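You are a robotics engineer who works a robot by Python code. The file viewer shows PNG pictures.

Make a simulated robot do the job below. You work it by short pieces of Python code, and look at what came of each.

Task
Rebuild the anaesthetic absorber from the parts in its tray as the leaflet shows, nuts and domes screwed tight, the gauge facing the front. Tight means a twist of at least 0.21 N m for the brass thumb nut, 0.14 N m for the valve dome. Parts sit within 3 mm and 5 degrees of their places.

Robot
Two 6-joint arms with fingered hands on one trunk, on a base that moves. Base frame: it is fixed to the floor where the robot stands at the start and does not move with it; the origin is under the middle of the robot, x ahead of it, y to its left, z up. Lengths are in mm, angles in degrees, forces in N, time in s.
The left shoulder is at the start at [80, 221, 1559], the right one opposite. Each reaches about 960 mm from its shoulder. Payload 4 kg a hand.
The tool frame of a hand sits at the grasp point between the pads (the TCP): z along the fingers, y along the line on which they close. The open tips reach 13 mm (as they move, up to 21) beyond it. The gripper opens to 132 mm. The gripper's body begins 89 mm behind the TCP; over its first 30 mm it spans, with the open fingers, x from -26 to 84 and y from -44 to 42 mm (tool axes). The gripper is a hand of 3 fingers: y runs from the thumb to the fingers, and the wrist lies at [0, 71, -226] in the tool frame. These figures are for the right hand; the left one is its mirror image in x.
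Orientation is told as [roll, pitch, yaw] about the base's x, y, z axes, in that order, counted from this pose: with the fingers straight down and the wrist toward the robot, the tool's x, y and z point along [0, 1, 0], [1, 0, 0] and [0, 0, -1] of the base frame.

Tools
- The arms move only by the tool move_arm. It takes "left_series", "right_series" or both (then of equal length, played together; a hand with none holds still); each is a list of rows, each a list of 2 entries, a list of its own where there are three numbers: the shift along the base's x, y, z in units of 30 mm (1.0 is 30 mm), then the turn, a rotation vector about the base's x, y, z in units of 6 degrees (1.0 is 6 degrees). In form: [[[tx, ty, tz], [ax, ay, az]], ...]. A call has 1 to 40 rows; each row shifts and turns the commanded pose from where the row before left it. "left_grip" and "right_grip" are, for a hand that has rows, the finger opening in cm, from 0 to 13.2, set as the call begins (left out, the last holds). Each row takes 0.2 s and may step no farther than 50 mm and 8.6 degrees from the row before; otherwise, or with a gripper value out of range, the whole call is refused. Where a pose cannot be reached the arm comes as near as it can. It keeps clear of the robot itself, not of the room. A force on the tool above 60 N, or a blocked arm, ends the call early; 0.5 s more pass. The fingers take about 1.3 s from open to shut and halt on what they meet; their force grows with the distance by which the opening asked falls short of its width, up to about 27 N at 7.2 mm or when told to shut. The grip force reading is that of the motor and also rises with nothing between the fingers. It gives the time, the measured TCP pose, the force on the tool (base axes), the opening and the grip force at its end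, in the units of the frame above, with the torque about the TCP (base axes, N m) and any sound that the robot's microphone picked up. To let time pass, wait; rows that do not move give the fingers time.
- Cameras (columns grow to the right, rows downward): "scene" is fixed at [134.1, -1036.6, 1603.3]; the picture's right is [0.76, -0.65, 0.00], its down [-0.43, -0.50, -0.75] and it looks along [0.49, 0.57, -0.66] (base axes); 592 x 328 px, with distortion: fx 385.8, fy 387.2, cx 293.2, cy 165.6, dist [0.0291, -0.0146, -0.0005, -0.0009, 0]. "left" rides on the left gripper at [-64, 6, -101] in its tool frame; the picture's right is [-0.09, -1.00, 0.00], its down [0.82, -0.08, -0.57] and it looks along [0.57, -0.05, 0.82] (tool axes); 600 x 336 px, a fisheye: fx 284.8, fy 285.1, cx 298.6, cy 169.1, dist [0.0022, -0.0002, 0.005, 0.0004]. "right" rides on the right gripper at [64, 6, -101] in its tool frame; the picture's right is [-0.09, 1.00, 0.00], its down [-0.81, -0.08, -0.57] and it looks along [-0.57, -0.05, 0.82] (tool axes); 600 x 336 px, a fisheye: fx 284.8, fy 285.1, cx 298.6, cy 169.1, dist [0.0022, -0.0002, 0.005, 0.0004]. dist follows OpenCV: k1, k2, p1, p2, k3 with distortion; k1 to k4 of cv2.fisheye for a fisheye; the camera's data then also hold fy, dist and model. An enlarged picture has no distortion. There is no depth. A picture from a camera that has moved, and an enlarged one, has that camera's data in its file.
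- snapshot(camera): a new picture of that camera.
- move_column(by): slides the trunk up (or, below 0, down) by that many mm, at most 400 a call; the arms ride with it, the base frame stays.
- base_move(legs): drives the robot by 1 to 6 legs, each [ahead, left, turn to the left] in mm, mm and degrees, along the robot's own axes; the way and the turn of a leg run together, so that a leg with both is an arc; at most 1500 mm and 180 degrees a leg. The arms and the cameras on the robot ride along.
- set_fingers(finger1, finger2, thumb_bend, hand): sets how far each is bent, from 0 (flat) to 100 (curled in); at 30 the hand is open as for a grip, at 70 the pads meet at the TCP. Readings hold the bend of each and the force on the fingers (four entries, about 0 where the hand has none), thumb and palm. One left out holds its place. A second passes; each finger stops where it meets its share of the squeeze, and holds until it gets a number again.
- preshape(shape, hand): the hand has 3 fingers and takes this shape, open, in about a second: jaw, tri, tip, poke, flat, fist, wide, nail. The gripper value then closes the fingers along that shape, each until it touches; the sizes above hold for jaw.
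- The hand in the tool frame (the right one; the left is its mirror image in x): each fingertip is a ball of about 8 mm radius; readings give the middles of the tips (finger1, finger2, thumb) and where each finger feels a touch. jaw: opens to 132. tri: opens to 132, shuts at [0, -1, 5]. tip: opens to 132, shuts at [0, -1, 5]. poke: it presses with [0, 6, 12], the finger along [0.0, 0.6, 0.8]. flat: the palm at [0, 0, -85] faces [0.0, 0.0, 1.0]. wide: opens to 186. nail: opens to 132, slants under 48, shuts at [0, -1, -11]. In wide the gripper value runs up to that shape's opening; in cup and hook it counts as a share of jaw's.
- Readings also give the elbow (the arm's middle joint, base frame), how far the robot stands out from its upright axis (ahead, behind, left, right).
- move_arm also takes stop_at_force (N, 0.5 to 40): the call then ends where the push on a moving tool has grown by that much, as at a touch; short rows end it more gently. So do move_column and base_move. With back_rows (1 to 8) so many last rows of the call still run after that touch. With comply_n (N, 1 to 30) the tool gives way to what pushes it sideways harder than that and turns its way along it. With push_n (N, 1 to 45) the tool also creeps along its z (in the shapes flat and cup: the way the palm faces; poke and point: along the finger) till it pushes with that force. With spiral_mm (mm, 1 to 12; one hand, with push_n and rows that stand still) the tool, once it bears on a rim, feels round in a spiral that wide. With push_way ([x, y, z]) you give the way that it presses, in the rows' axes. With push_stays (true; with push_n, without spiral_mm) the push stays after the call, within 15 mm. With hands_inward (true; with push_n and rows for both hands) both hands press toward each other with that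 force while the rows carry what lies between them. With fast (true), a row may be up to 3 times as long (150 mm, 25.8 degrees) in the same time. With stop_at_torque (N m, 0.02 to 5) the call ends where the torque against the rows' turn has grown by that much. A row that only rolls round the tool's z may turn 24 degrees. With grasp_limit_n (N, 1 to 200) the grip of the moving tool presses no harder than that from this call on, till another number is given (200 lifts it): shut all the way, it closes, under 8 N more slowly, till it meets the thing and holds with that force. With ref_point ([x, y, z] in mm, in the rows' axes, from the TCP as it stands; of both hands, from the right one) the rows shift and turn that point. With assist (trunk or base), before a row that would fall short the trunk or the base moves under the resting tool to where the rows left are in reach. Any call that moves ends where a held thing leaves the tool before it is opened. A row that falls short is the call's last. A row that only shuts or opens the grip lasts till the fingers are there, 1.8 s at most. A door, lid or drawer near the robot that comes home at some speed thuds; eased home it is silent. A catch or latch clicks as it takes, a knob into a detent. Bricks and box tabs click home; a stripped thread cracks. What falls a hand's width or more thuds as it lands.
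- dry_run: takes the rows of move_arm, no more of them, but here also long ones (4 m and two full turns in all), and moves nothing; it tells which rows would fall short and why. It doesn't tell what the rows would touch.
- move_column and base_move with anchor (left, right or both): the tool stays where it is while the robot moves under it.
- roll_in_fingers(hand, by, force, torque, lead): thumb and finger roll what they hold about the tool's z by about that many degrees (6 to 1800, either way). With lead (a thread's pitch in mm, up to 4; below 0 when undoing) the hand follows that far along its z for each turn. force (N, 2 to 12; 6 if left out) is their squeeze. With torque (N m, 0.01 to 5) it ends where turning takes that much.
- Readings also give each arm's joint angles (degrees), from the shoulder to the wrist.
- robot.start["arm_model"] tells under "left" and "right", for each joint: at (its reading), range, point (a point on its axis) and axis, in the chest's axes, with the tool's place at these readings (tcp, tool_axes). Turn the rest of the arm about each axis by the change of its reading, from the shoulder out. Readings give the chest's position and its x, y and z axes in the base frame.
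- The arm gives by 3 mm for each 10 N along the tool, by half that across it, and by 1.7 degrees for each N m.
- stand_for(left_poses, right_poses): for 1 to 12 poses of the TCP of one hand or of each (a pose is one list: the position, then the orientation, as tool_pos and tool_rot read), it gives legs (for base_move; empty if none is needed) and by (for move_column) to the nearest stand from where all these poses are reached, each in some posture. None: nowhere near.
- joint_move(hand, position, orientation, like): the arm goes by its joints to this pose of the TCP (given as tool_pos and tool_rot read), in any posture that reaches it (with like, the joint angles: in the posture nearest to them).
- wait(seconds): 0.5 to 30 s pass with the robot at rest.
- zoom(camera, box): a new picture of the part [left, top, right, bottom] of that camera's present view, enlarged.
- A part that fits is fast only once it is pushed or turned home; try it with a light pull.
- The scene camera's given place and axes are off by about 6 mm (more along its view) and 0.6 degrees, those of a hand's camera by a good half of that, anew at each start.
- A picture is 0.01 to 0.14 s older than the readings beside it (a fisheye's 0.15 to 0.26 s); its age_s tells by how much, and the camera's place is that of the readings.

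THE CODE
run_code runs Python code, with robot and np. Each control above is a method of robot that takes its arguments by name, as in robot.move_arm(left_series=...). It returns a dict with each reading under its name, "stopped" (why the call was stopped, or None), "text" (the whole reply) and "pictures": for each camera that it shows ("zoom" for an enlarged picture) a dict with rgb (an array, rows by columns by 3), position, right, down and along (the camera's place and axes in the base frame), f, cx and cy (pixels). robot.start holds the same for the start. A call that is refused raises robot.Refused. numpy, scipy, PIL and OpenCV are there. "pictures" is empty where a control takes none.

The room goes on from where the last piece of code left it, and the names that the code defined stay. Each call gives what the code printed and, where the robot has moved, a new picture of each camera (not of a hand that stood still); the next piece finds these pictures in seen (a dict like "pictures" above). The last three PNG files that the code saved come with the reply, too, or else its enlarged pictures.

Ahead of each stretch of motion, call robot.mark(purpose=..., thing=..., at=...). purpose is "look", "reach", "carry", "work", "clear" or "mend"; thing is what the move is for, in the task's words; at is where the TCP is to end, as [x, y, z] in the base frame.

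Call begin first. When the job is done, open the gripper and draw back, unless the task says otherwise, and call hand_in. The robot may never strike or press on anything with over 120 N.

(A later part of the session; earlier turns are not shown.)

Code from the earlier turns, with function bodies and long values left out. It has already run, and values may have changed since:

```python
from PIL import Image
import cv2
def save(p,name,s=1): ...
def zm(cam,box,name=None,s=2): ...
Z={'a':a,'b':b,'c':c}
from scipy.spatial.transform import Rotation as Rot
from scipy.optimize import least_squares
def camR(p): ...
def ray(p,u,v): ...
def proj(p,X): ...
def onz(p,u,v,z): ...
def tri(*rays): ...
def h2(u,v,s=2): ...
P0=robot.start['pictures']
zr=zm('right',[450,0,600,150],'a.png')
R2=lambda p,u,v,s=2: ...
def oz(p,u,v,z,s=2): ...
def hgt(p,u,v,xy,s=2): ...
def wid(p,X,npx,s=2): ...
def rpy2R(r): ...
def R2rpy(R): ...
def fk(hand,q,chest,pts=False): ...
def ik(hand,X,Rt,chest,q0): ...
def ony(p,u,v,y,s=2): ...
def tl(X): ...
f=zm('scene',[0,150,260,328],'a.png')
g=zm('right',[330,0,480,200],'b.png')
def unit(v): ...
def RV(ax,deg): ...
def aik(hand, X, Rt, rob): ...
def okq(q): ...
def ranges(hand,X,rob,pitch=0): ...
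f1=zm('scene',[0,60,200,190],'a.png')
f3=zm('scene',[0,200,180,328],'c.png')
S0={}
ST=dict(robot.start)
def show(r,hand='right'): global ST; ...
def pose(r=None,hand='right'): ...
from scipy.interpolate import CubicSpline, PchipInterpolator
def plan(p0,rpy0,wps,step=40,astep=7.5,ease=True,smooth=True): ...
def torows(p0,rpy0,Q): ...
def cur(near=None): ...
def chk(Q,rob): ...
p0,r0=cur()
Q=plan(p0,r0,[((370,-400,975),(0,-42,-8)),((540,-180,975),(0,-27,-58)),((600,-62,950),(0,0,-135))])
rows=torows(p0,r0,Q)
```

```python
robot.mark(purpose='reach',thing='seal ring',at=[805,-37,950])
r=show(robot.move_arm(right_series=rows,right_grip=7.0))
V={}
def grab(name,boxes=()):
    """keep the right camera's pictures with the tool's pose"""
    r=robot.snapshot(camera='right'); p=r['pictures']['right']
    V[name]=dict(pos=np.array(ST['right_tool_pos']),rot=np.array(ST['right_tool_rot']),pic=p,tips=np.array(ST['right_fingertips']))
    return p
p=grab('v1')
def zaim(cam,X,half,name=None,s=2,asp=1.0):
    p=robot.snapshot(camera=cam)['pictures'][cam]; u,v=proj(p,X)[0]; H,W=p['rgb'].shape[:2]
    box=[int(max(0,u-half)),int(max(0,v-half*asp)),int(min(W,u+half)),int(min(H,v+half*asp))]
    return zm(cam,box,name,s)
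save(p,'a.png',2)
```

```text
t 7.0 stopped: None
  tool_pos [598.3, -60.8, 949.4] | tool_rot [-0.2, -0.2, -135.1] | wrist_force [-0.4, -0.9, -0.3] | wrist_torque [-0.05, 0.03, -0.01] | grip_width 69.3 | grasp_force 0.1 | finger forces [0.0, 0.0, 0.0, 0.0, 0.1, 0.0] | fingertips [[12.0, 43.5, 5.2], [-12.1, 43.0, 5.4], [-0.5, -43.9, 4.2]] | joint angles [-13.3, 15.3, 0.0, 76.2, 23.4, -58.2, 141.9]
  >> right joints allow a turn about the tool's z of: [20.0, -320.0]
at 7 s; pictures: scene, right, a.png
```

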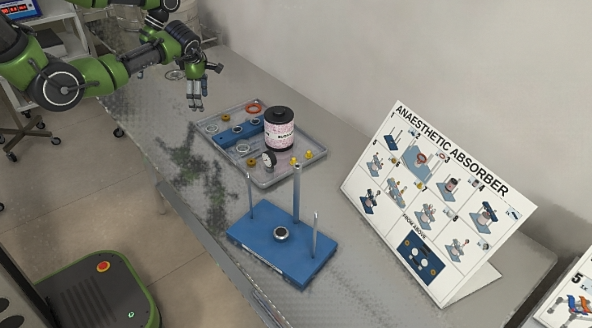

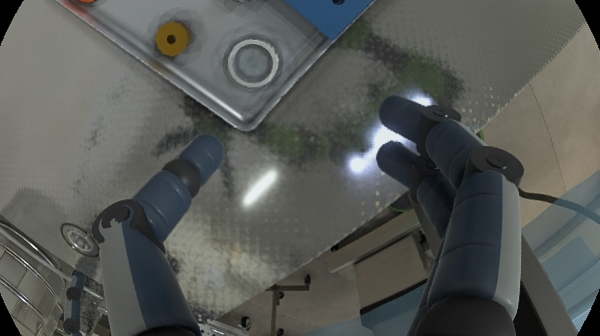

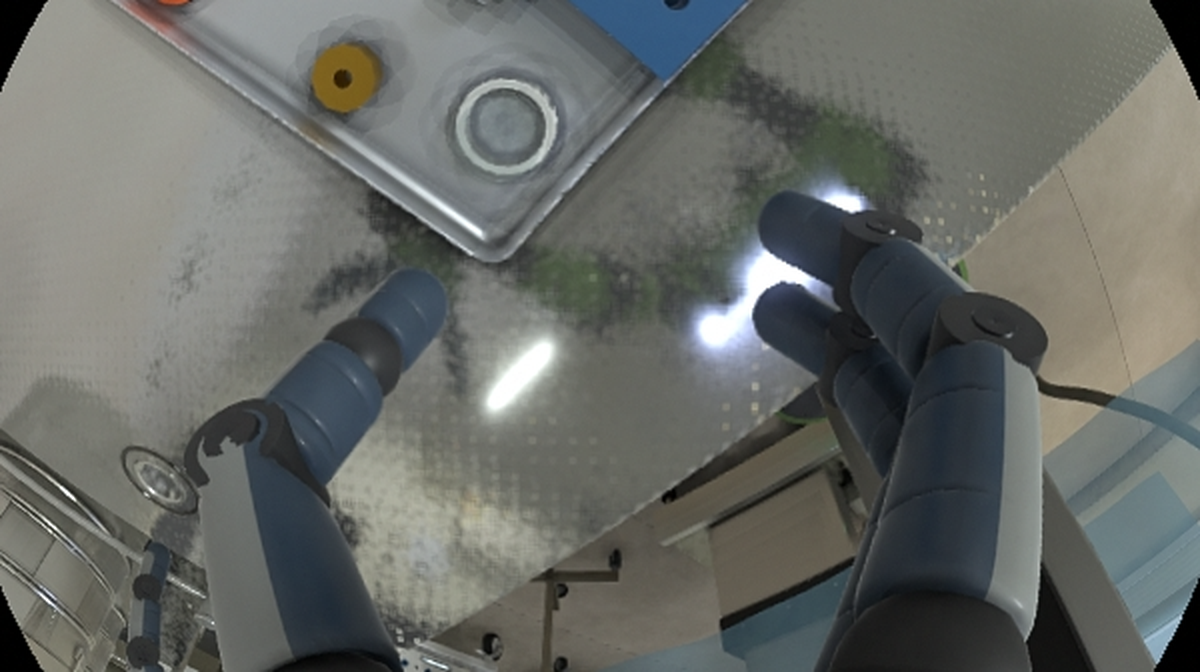

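```python
V['v1']['z']={}
V['v1']['z']['a']=zm('right',[140,0,300,140],'a.png')
V['v1']['z']['b']=zm('right',[270,0,400,60],'b.png')
V['v1']['z']['c']=zm('right',[60,0,140,30],'c.png')
V['v1']['z']['tips']=zm('right',[180,80,440,220])
V['v1']['z']['drain']=zm('right',[50,210,110,270])
V['v1']['scene']=zm('scene',[150,65,248,119])
for k,v in V['v1']['z'].items(): print(k,v['f'],v['cx'],v['cy'],v['along'],v['rgb'].shape)
np.set_printoptions(precision=4)
p=V['v1']['pic']; X,R=V['v1']['pos'],rpy2R(V['v1']['rot'])
print(R.T@(p['position']-X), camR(p)@R)
p=P0['right']; X,R=np.array(robot.start['right_tool_pos']),rpy2R(robot.start['right_tool_rot'])
print(R.T@(p['position']-X), camR(p)@R)
np.set_printoptions(precision=1)
```

```text
a 826.1 595.3 659.2 [-0.4  0.4 -0.8] (600, 600, 3)
b 1111.6 127.0 918.1 [-0.4  0.4 -0.8] (600, 600, 3)
c 939.8 1243.9 1022.4 [-0.4  0.4 -0.8] (600, 600, 3)
tips 588.2 269.3 345.9 [-0.4  0.4 -0.8] (600, 600, 3)
drain 1261.1 1589.6 -129.7 [-0.4  0.4 -0.8] (600, 600, 3)
[  64.0695    6.5393 -102.9021] [[-0.0925  0.9957  0.0002]
 [-0.8148 -0.0756 -0.5748]
 [-0.5723 -0.0534  0.8183]]
[  64.6       3.8221 -101.9068] [[-0.0937  0.9956  0.0003]
 [-0.8146 -0.0765 -0.575 ]
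 [-0.5724 -0.0541  0.8182]]
at 7 s; pictures: a.png, b.png, c.png
```

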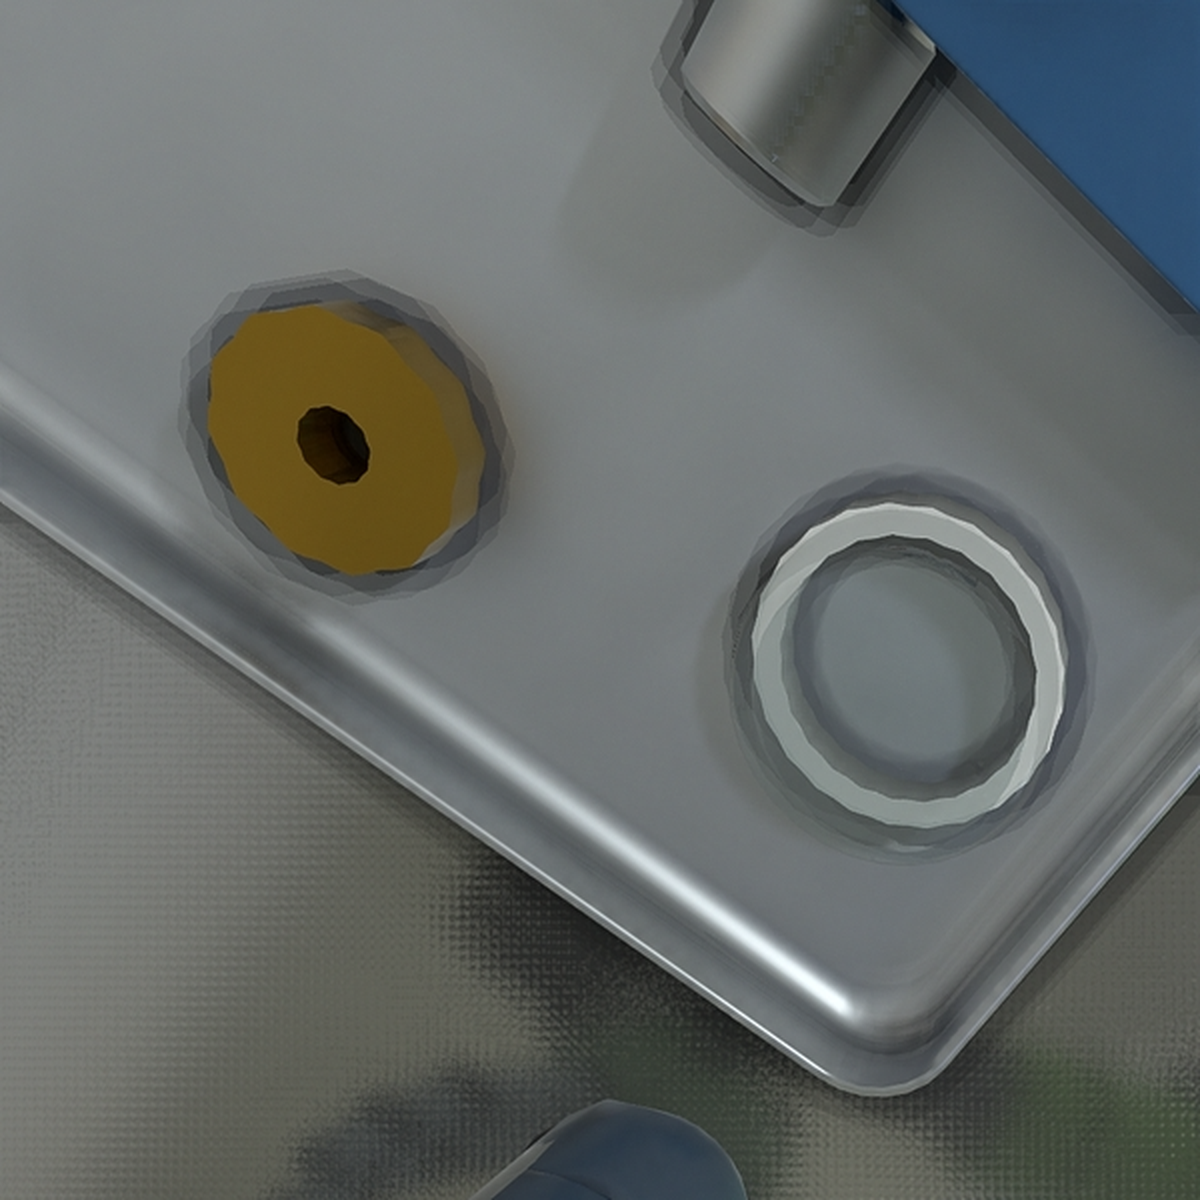

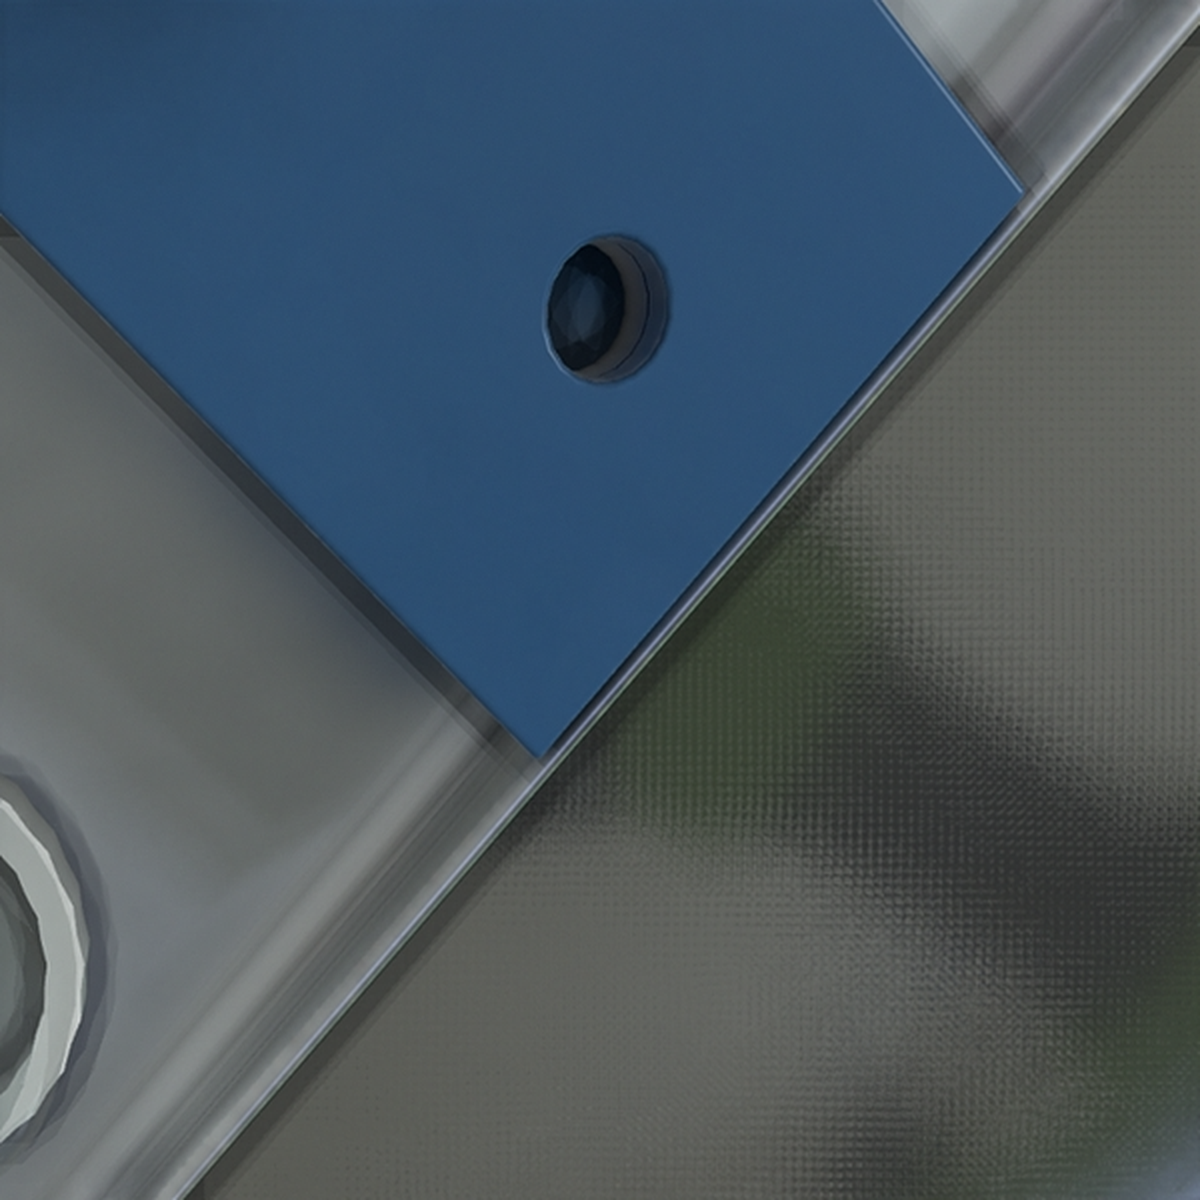

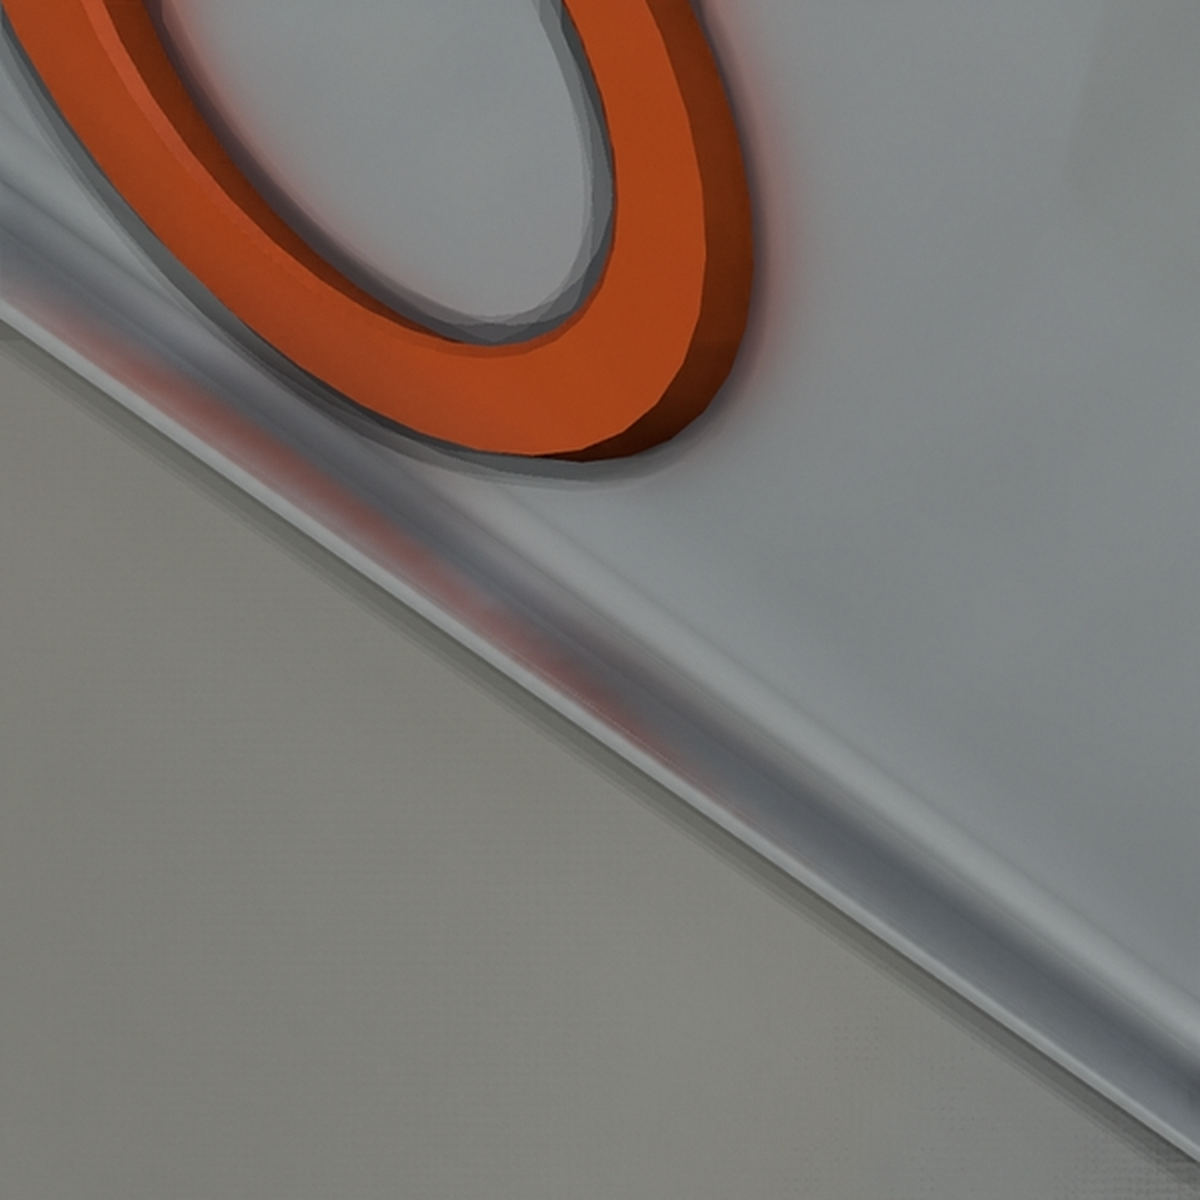

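```python
robot.mark(purpose='reach',thing='seal ring',at=[805,-36,950])
r=show(robot.base_move(legs=[[207,25,0]]))
print(r['robot x, y, heading'],r['chest position'],r['left_tool_pos'])
p=grab('v2'); V['v2']['z']={}
V['v2']['z']['ring']=zaim('right',(816,-23,810),70,'a.png')
V['v2']['z']['nut']=zaim('right',(701,-12,818),50,'b.png')
V['v2']['z']['hole']=zaim('right',(780,-125,830),70,'c.png')
```

```text
t 9.8 stopped: None
  tool_pos [806.8, -35.3, 952.5] | tool_rot [-0.2, -0.1, -135.1] | wrist_force [0.2, 0.0, -0.4] | wrist_torque [0.02, 0.02, 0.03] | grip_width 69.3 | grasp_force 0.0 | finger forces [0.0, 0.0, 0.0, 0.0, 0.0, 0.1] | fingertips [[12.0, 43.5, 5.2], [-12.1, 43.0, 5.4], [-0.5, -43.9, 4.2]] | joint angles [-13.3, 15.2, 0.0, 76.3, 23.3, -58.3, 142.0]
[210.3, 24.9, 0.3] [212.5, 25.2, 1559.7] [808.8, 247.2, 941.7]
at 10 s; pictures: scene, right, left, a.png, b.png, c.png
```

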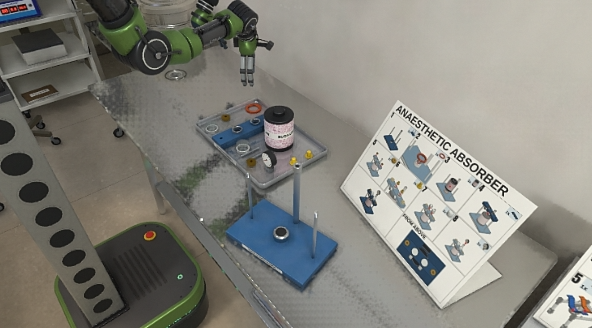

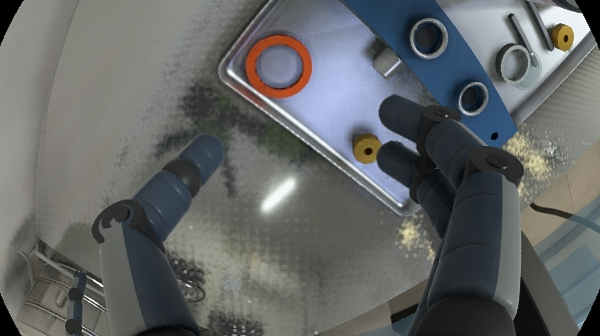

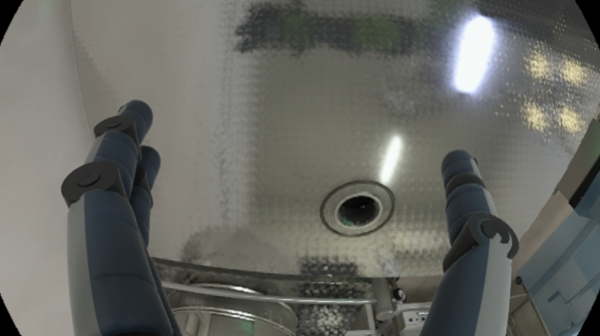

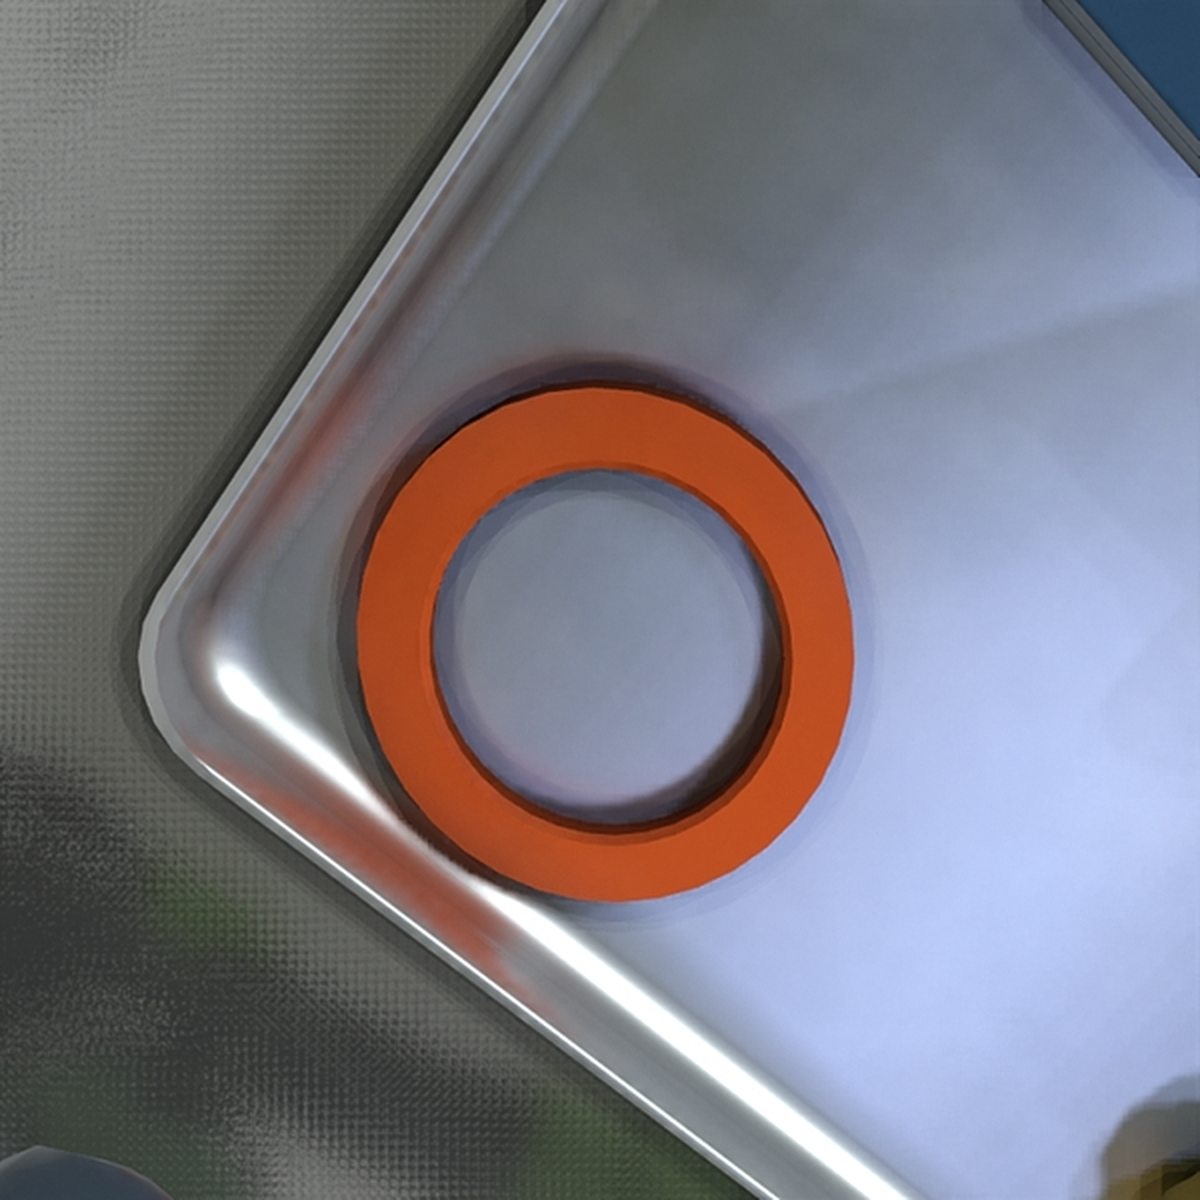

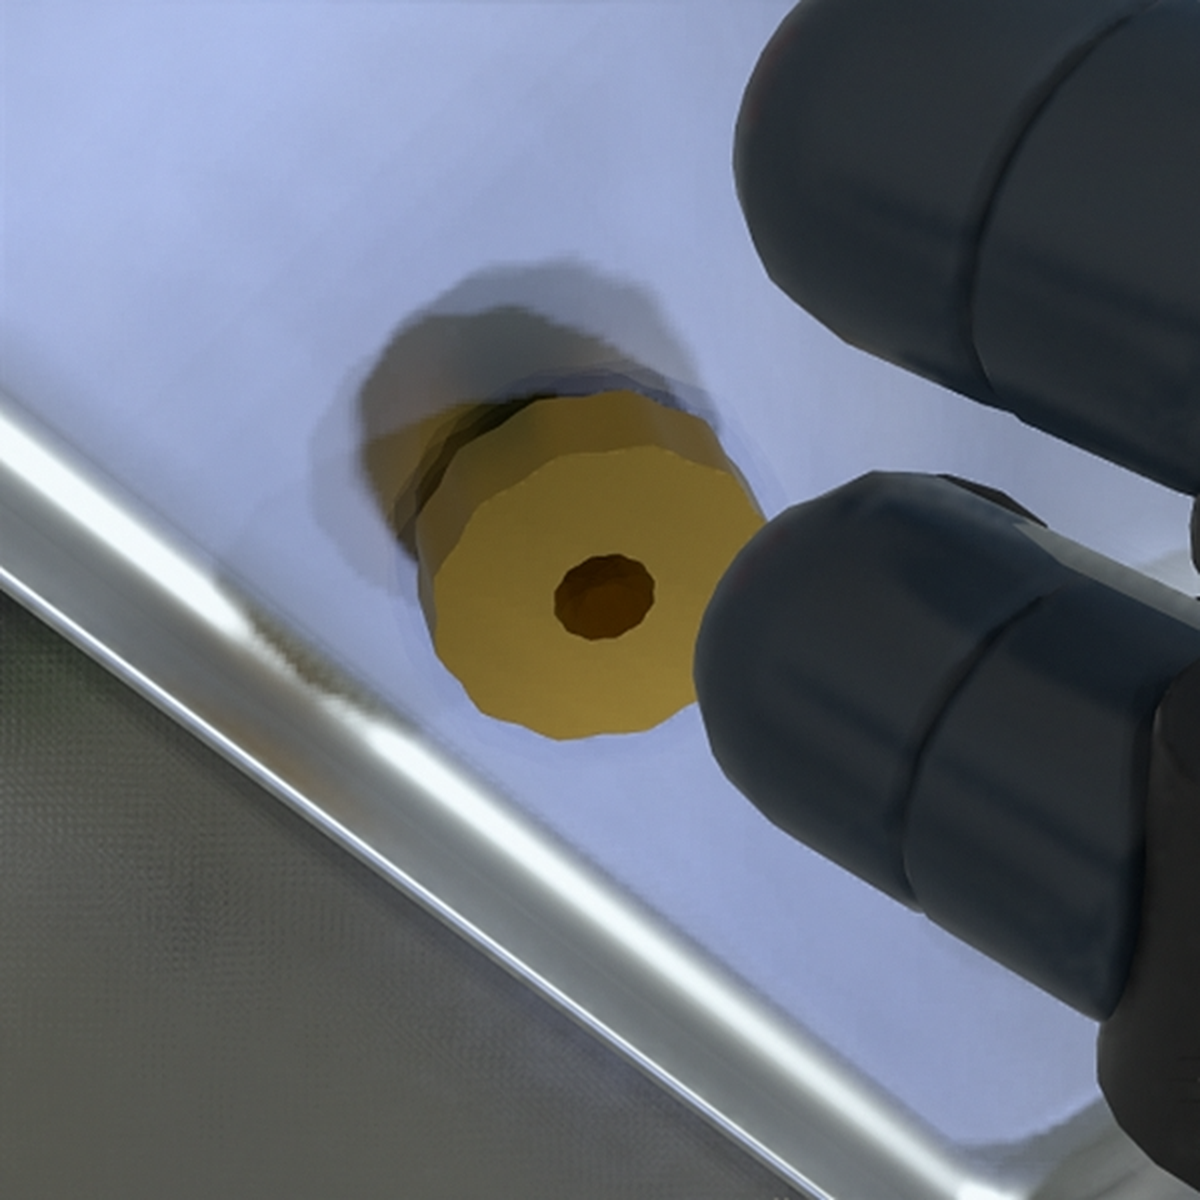

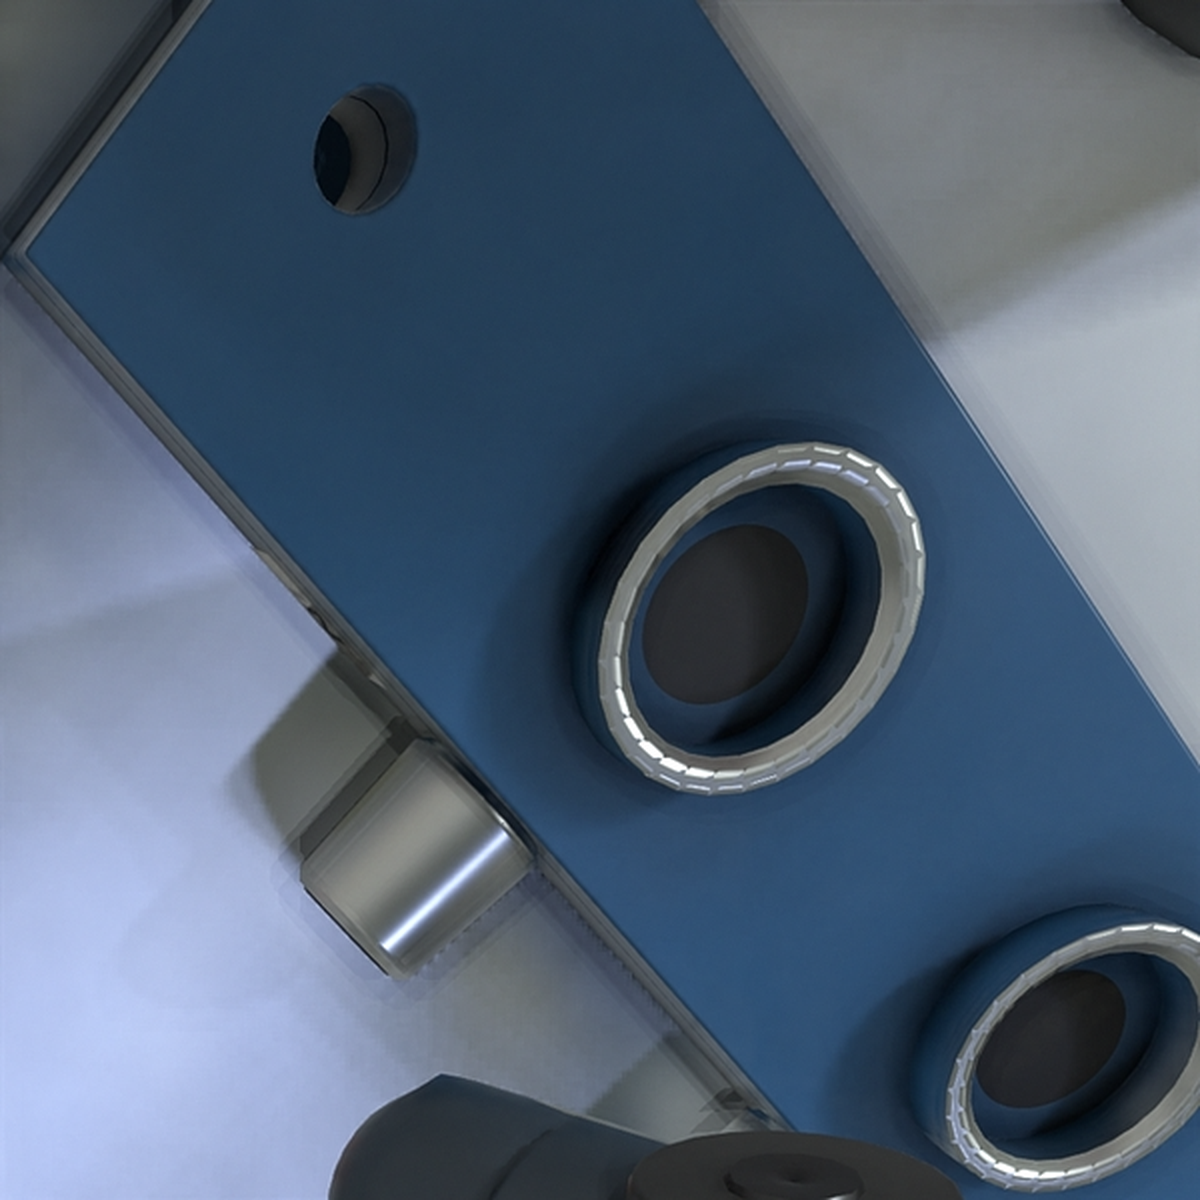

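```python
for k in ['v1','v2']: print(V[k]['pic']['position'],V[k]['pos'])
V['v2']['z']['hole2']=zaim('right',(612,-122,830),35,'a.png')
V['v2']['z']['nut2']=zaim('right',(627,-267,818),30,'b.png')
V['v2']['z']['tips']=zm('right',[180,70,440,200],'c.png')
V['v2']['scene']=zm('scene',[200,45,298,99])
print(V['v2']['tips'])
```

```text
[ 639.4 -110.8 1052.1] [598.3 -60.8 949.4]
[ 846.6  -83.5 1054. ] [806.8 -35.3 952.5]
[[ 12.   43.5   5.2]
 [-12.1  43.    5.4]
 [ -0.5 -43.9   4.2]]
at 10 s; pictures: a.png, b.png, c.png
```

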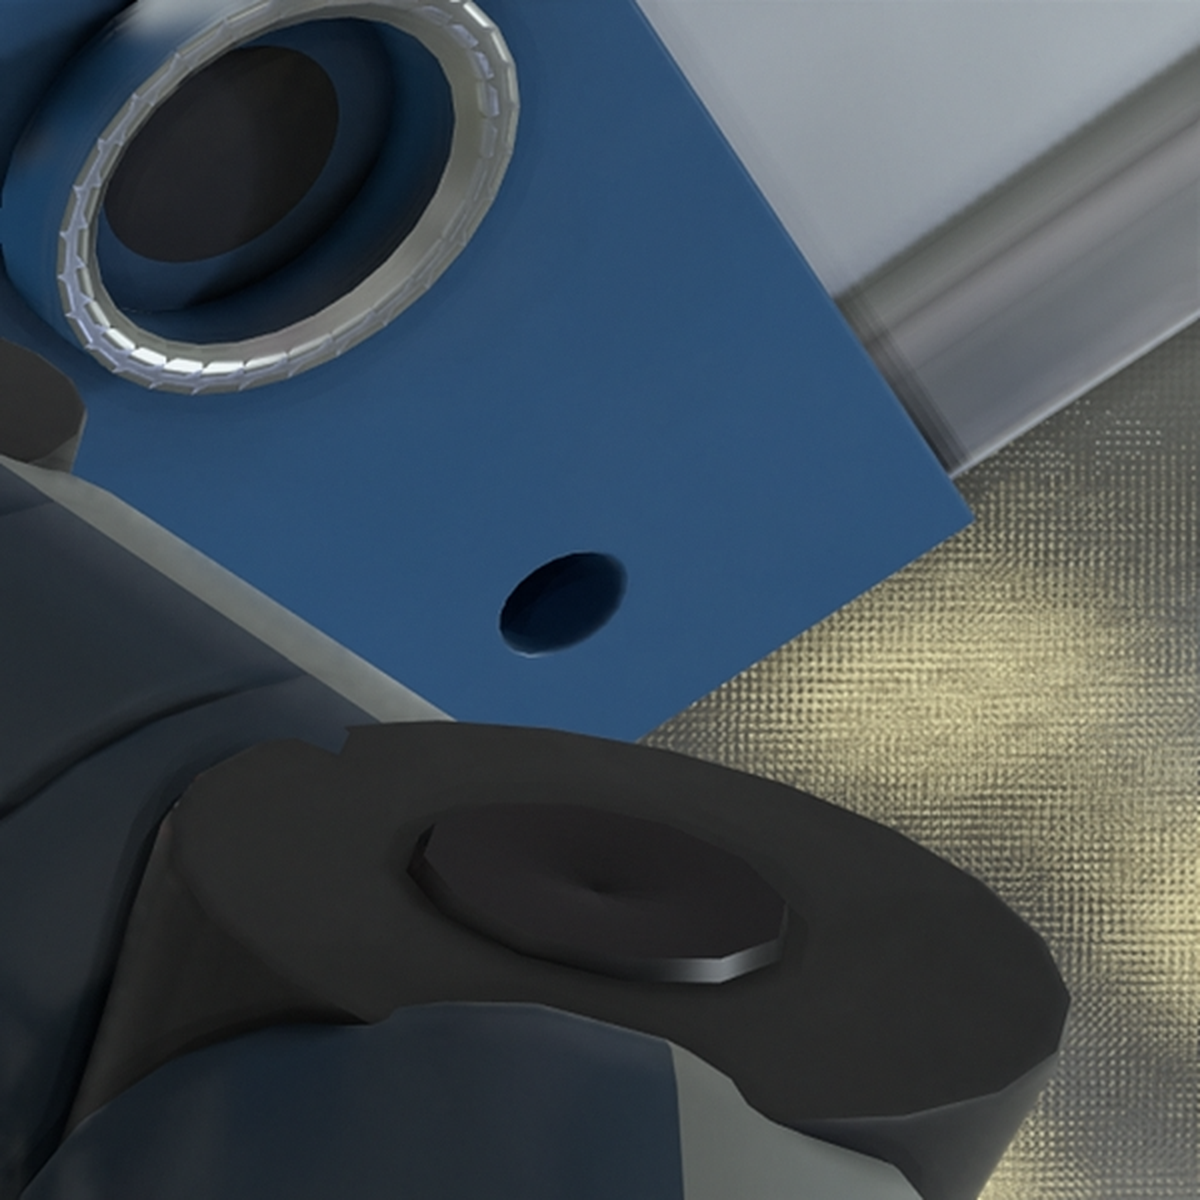

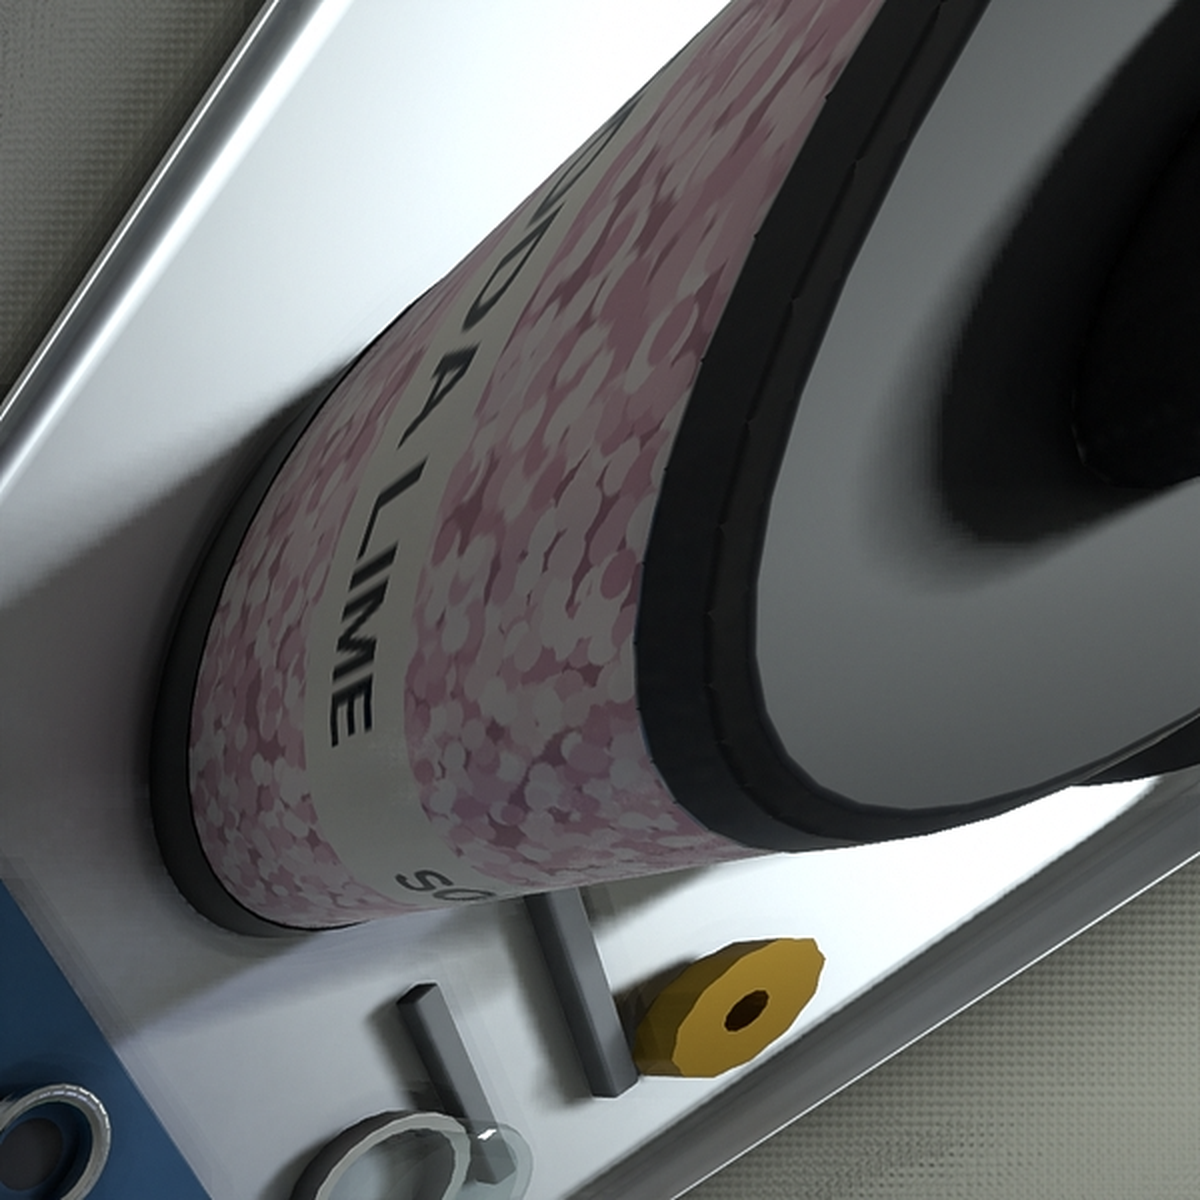

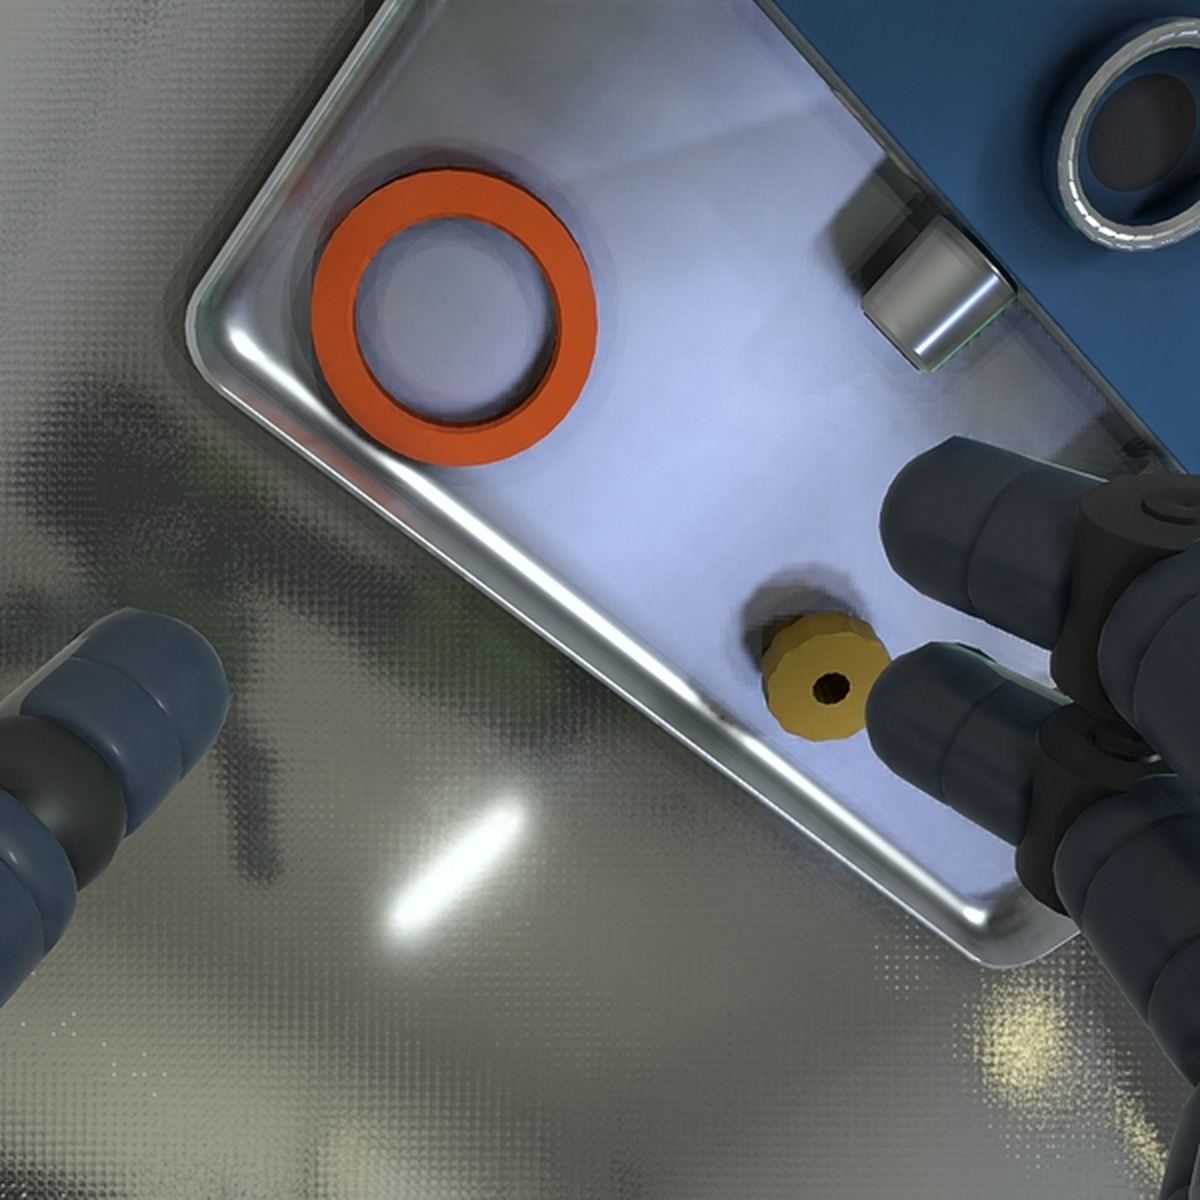

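```python
CAM_T=np.array([64.,6.,-101.]); CAM_R=np.array([[-0.0931,0.9957,0.0002],[-0.8147,-0.0761,-0.5749],[-0.5723,-0.0537,0.8183]])
U,_,Vt=np.linalg.svd(CAM_R); CAM_R=U@Vt
def vpose(v):
    """tool pose of a view: mean of the reading and what the camera's data imply"""
    p=V[v]['pic']; R1=rpy2R(V[v]['rot']); R2_=camR(p).T@CAM_R
    R=Rot.from_matrix([R1,R2_]).mean().as_matrix()
    return (V[v]['pos']+(p['position']-R@CAM_T))/2,R
V['v0']=dict(pos=np.array(robot.start['right_tool_pos']),rot=np.array(robot.start['right_tool_rot']),pic=P0['right'],tips=np.array(robot.start['right_fingertips']),z={'a':zr})
CAL=dict(h=np.zeros(6),s=np.zeros(6),v={})
def rv(a): return Rot.from_rotvec(np.radians(a)).as_matrix()
def tpose(v,cal=None):
    cal=cal or CAL
    if 'vp' not in V[v]: V[v]['vp']=vpose(v)
    X,R=V[v]['vp']; d=cal['v'].get(v,np.zeros(6)); return X+d[:3],rv(d[3:])@R
def fixcam(p,v=None,cal=None):
    cal=cal or CAL; q={k:p[k] for k in p}
    if v is None:
        q['position']=P0['scene']['position']+cal['s'][:3]; M=camR(P0['scene'])@rv(cal['s'][3:])
    elif v=='tool':
        q['position']=CAM_T+cal['h'][:3]; M=CAM_R@rv(cal['h'][3:])
    else:
        X,R=tpose(v,cal); q['position']=X+R@(CAM_T+cal['h'][:3]); M=CAM_R@rv(cal['h'][3:])@R.T
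    q['right'],q['down'],q['along']=M; return q
OBS=[]; PTS={}; TOBS=[]; CONS=[]
def ob(name,v,p,u,w,sig=1.5,init=None):
    OBS.append((name,v,p,np.array(h2(u,w)),sig/2))
    if name not in PTS: PTS[name]=np.array(init if init is not None else onz(p,*h2(u,w),830),float)
A,B,C=Z['a'],Z['b'],Z['c']; v1=V['v1']['z']; v2=V['v2']['z']
for n,l in dict(nut1=[(None,A,420,257),('v1',v1['a'],333,445),('v2',v2['nut'],604,597)],
 holeN=[(None,A,366,513),('v1',v1['b'],607,309),('v2',v2['hole2'],563,604)],
 c1=[(None,A,254,493),('v1',v1['b'],538,758)],c2=[(None,A,358,592),('v1',v1['b'],1027,194),('v2',v2['hole2'],973,519)],
 nut2=[(None,B,227,311),('v2',v2['nut2'],747,1011)],ring=[(None,A,751,155),('v2',v2['ring'],606,640,4)],
 dome1=[(None,A,258,394),('v1',v1['a'],908,663,3)],seatF=[(None,A,770,310),('v2',v2['hole'],762,619,4)],
 spig=[(None,C,543,379),('v0',zr,1020,712,3)],lab=[(None,C,83,515),('v0',zr,698,516)],
 cFR=[(None,S0['cFR'],587,294,3),('v0',zr,530,1155,4)],cBR=[(None,S0['cBR'],683,329,3),('v0',zr,953,1056,3)],cFL=[(None,S0['cFL'],516,293,3),('v0',zr,840,70,5)]).items():
    for o in l: ob(n,*o)
def bundle(verbose=True):
    names=list(PTS); vs=sorted({o[1] for o in OBS if o[1] not in (None,'tool')}|{o[0] for o in TOBS if o[0] not in (None,'tool')})
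    def un(x):
        cal=dict(h=x[:6],s=x[6:12],v={v:x[12+6*i:18+6*i] for i,v in enumerate(vs)}); k=12+6*len(vs)
        return cal,{n:x[k+3*i:k+3*i+3] for i,n in enumerate(names)}
    def res(x,det=False):
        cal,P=un(x); out=[cal['h']/[2,2,2,.3,.3,.3],cal['s']/[5,5,5,.5,.5,.5]]+[cal['v'][v]/[.9,.9,.9,.1,.1,.1] for v in vs]; D=[]; cache={}
        def cam(p,v):
            k=(id(p),v)
            if k not in cache: cache[k]=fixcam(p,v,cal)
            return cache[k]
        for n,v,p,uv,sig in OBS:
            e=proj(cam(p,v),P[n])[0]-uv; out.append(e/sig); D.append((n,v,(2*e).round(1)))
        for v,camname,p,Xt,uv,sig in TOBS:
            if camname=='scene': X,R=tpose(v,cal); e=proj(cam(p,None),X+R@Xt)[0]-uv
            else: e=proj(cam(p,'tool'),Xt)[0]-uv
            out.append(e/sig); D.append(('tip',v,camname,(2*e).round(1)))
        for c_ in CONS: out.append(np.atleast_1d(c_(P)))
        return D if det else np.concatenate(out)
    x0=np.concatenate([CAL['h'],CAL['s']]+[CAL['v'].get(v,np.zeros(6)) for v in vs]+[PTS[n] for n in names])
    s=least_squares(res,x0,loss='soft_l1',f_scale=2,max_nfev=40); cal,P=un(s.x); CAL.update(cal); PTS.update(P)
    if verbose:
        print('cost',round(s.cost,1),'hand',CAL['h'].round(2).tolist(),'scene',CAL['s'].round(2).tolist())
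        for v in vs: print(' ',v,CAL['v'][v].round(2).tolist())
        print('  '+'; '.join(f'{n} {PTS[n]}' for n in names))
        print('  big:',[d for d in res(s.x,True) if np.abs(d[-1]).max()>4])
CONS.append(lambda P:np.array([P['c1'][2]-P['holeN'][2],P['c2'][2]-P['holeN'][2],P['nut1'][2]-P['nut2'][2],P['cFR'][2]-P['cBR'][2],P['cFR'][2]-P['cFL'][2]])/0.4)
bundle()
def overlay(p,items,name,s=2):
    im=cv2.resize(p['rgb'],None,fx=s,fy=s,interpolation=cv2.INTER_CUBIC).copy()
    for X in items:
        uv=(proj(p,X)+0.5)*s-0.5
        for u,v in uv:
            if abs(u)<5000 and abs(v)<5000: cv2.circle(im,(int(round(u)),int(round(v))),1,(0,255,0),-1)
    Image.fromarray(im).save(name)
def circ(c,r,n=60):
    a=np.linspace(0,2*np.pi,n,endpoint=False); return np.array(c)+r*np.stack([np.cos(a),np.sin(a),0*a],1)
def ball(p,c,r=8,n=40):
    d=unit(np.array(c)-p['position']); a=unit(np.cross(d,[0.3,0.1,1])); b=np.cross(d,a); t=np.linspace(0,2*np.pi,n,endpoint=False)
    return np.array(c)+r*(np.outer(np.cos(t),a)+np.outer(np.sin(t),b))
q=fixcam(v2['tips'],'tool'); overlay(q,[ball(q,t) for t in V['v2']['tips']],'a.png')
q=fixcam(V['v2']['scene']); X,R=tpose('v2'); overlay(q,[ball(q,X+R@t) for t in V['v2']['tips']],'b.png')
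```

```text
cost 12.1 hand [-0.84, 0.7, 0.39, 0.03, -0.4, 0.19] scene [-3.93, 1.44, 2.49, 0.48, 0.47, 0.03]
  v0 [0.16, -0.1, -0.06, 0.02, 0.02, -0.06]
  v1 [0.14, 0.39, 0.64, 0.04, -0.02, 0.16]
  v2 [-0.18, -0.33, -0.66, -0.07, 0.02, -0.05]
  nut1 [702.4 -19.4 818.5]; holeN [ 615. -128.  829.]; c1 [ 595.9 -100.   829.1]; c2 [ 594.4 -155.2  828.4]; nut2 [ 629.6 -272.8  818.4]; ring [820.1 -27.4 809. ]; dome1 [631.9 -42.4 813.6]; seatF [ 751.  -131.3  837.5]; spig [ 516.3 -555.1  834.7]; lab [ 429.6 -506.2  812.1]; cFR [ 469.2 -690.6  813.3]; cBR [ 613.5 -661.7  813.3]; cFL [ 420.1 -447.7  813.3]
  big: [('ring', 'v2', array([0.5, 4.6]))]
at 10 s; pictures: a.png, b.png
```

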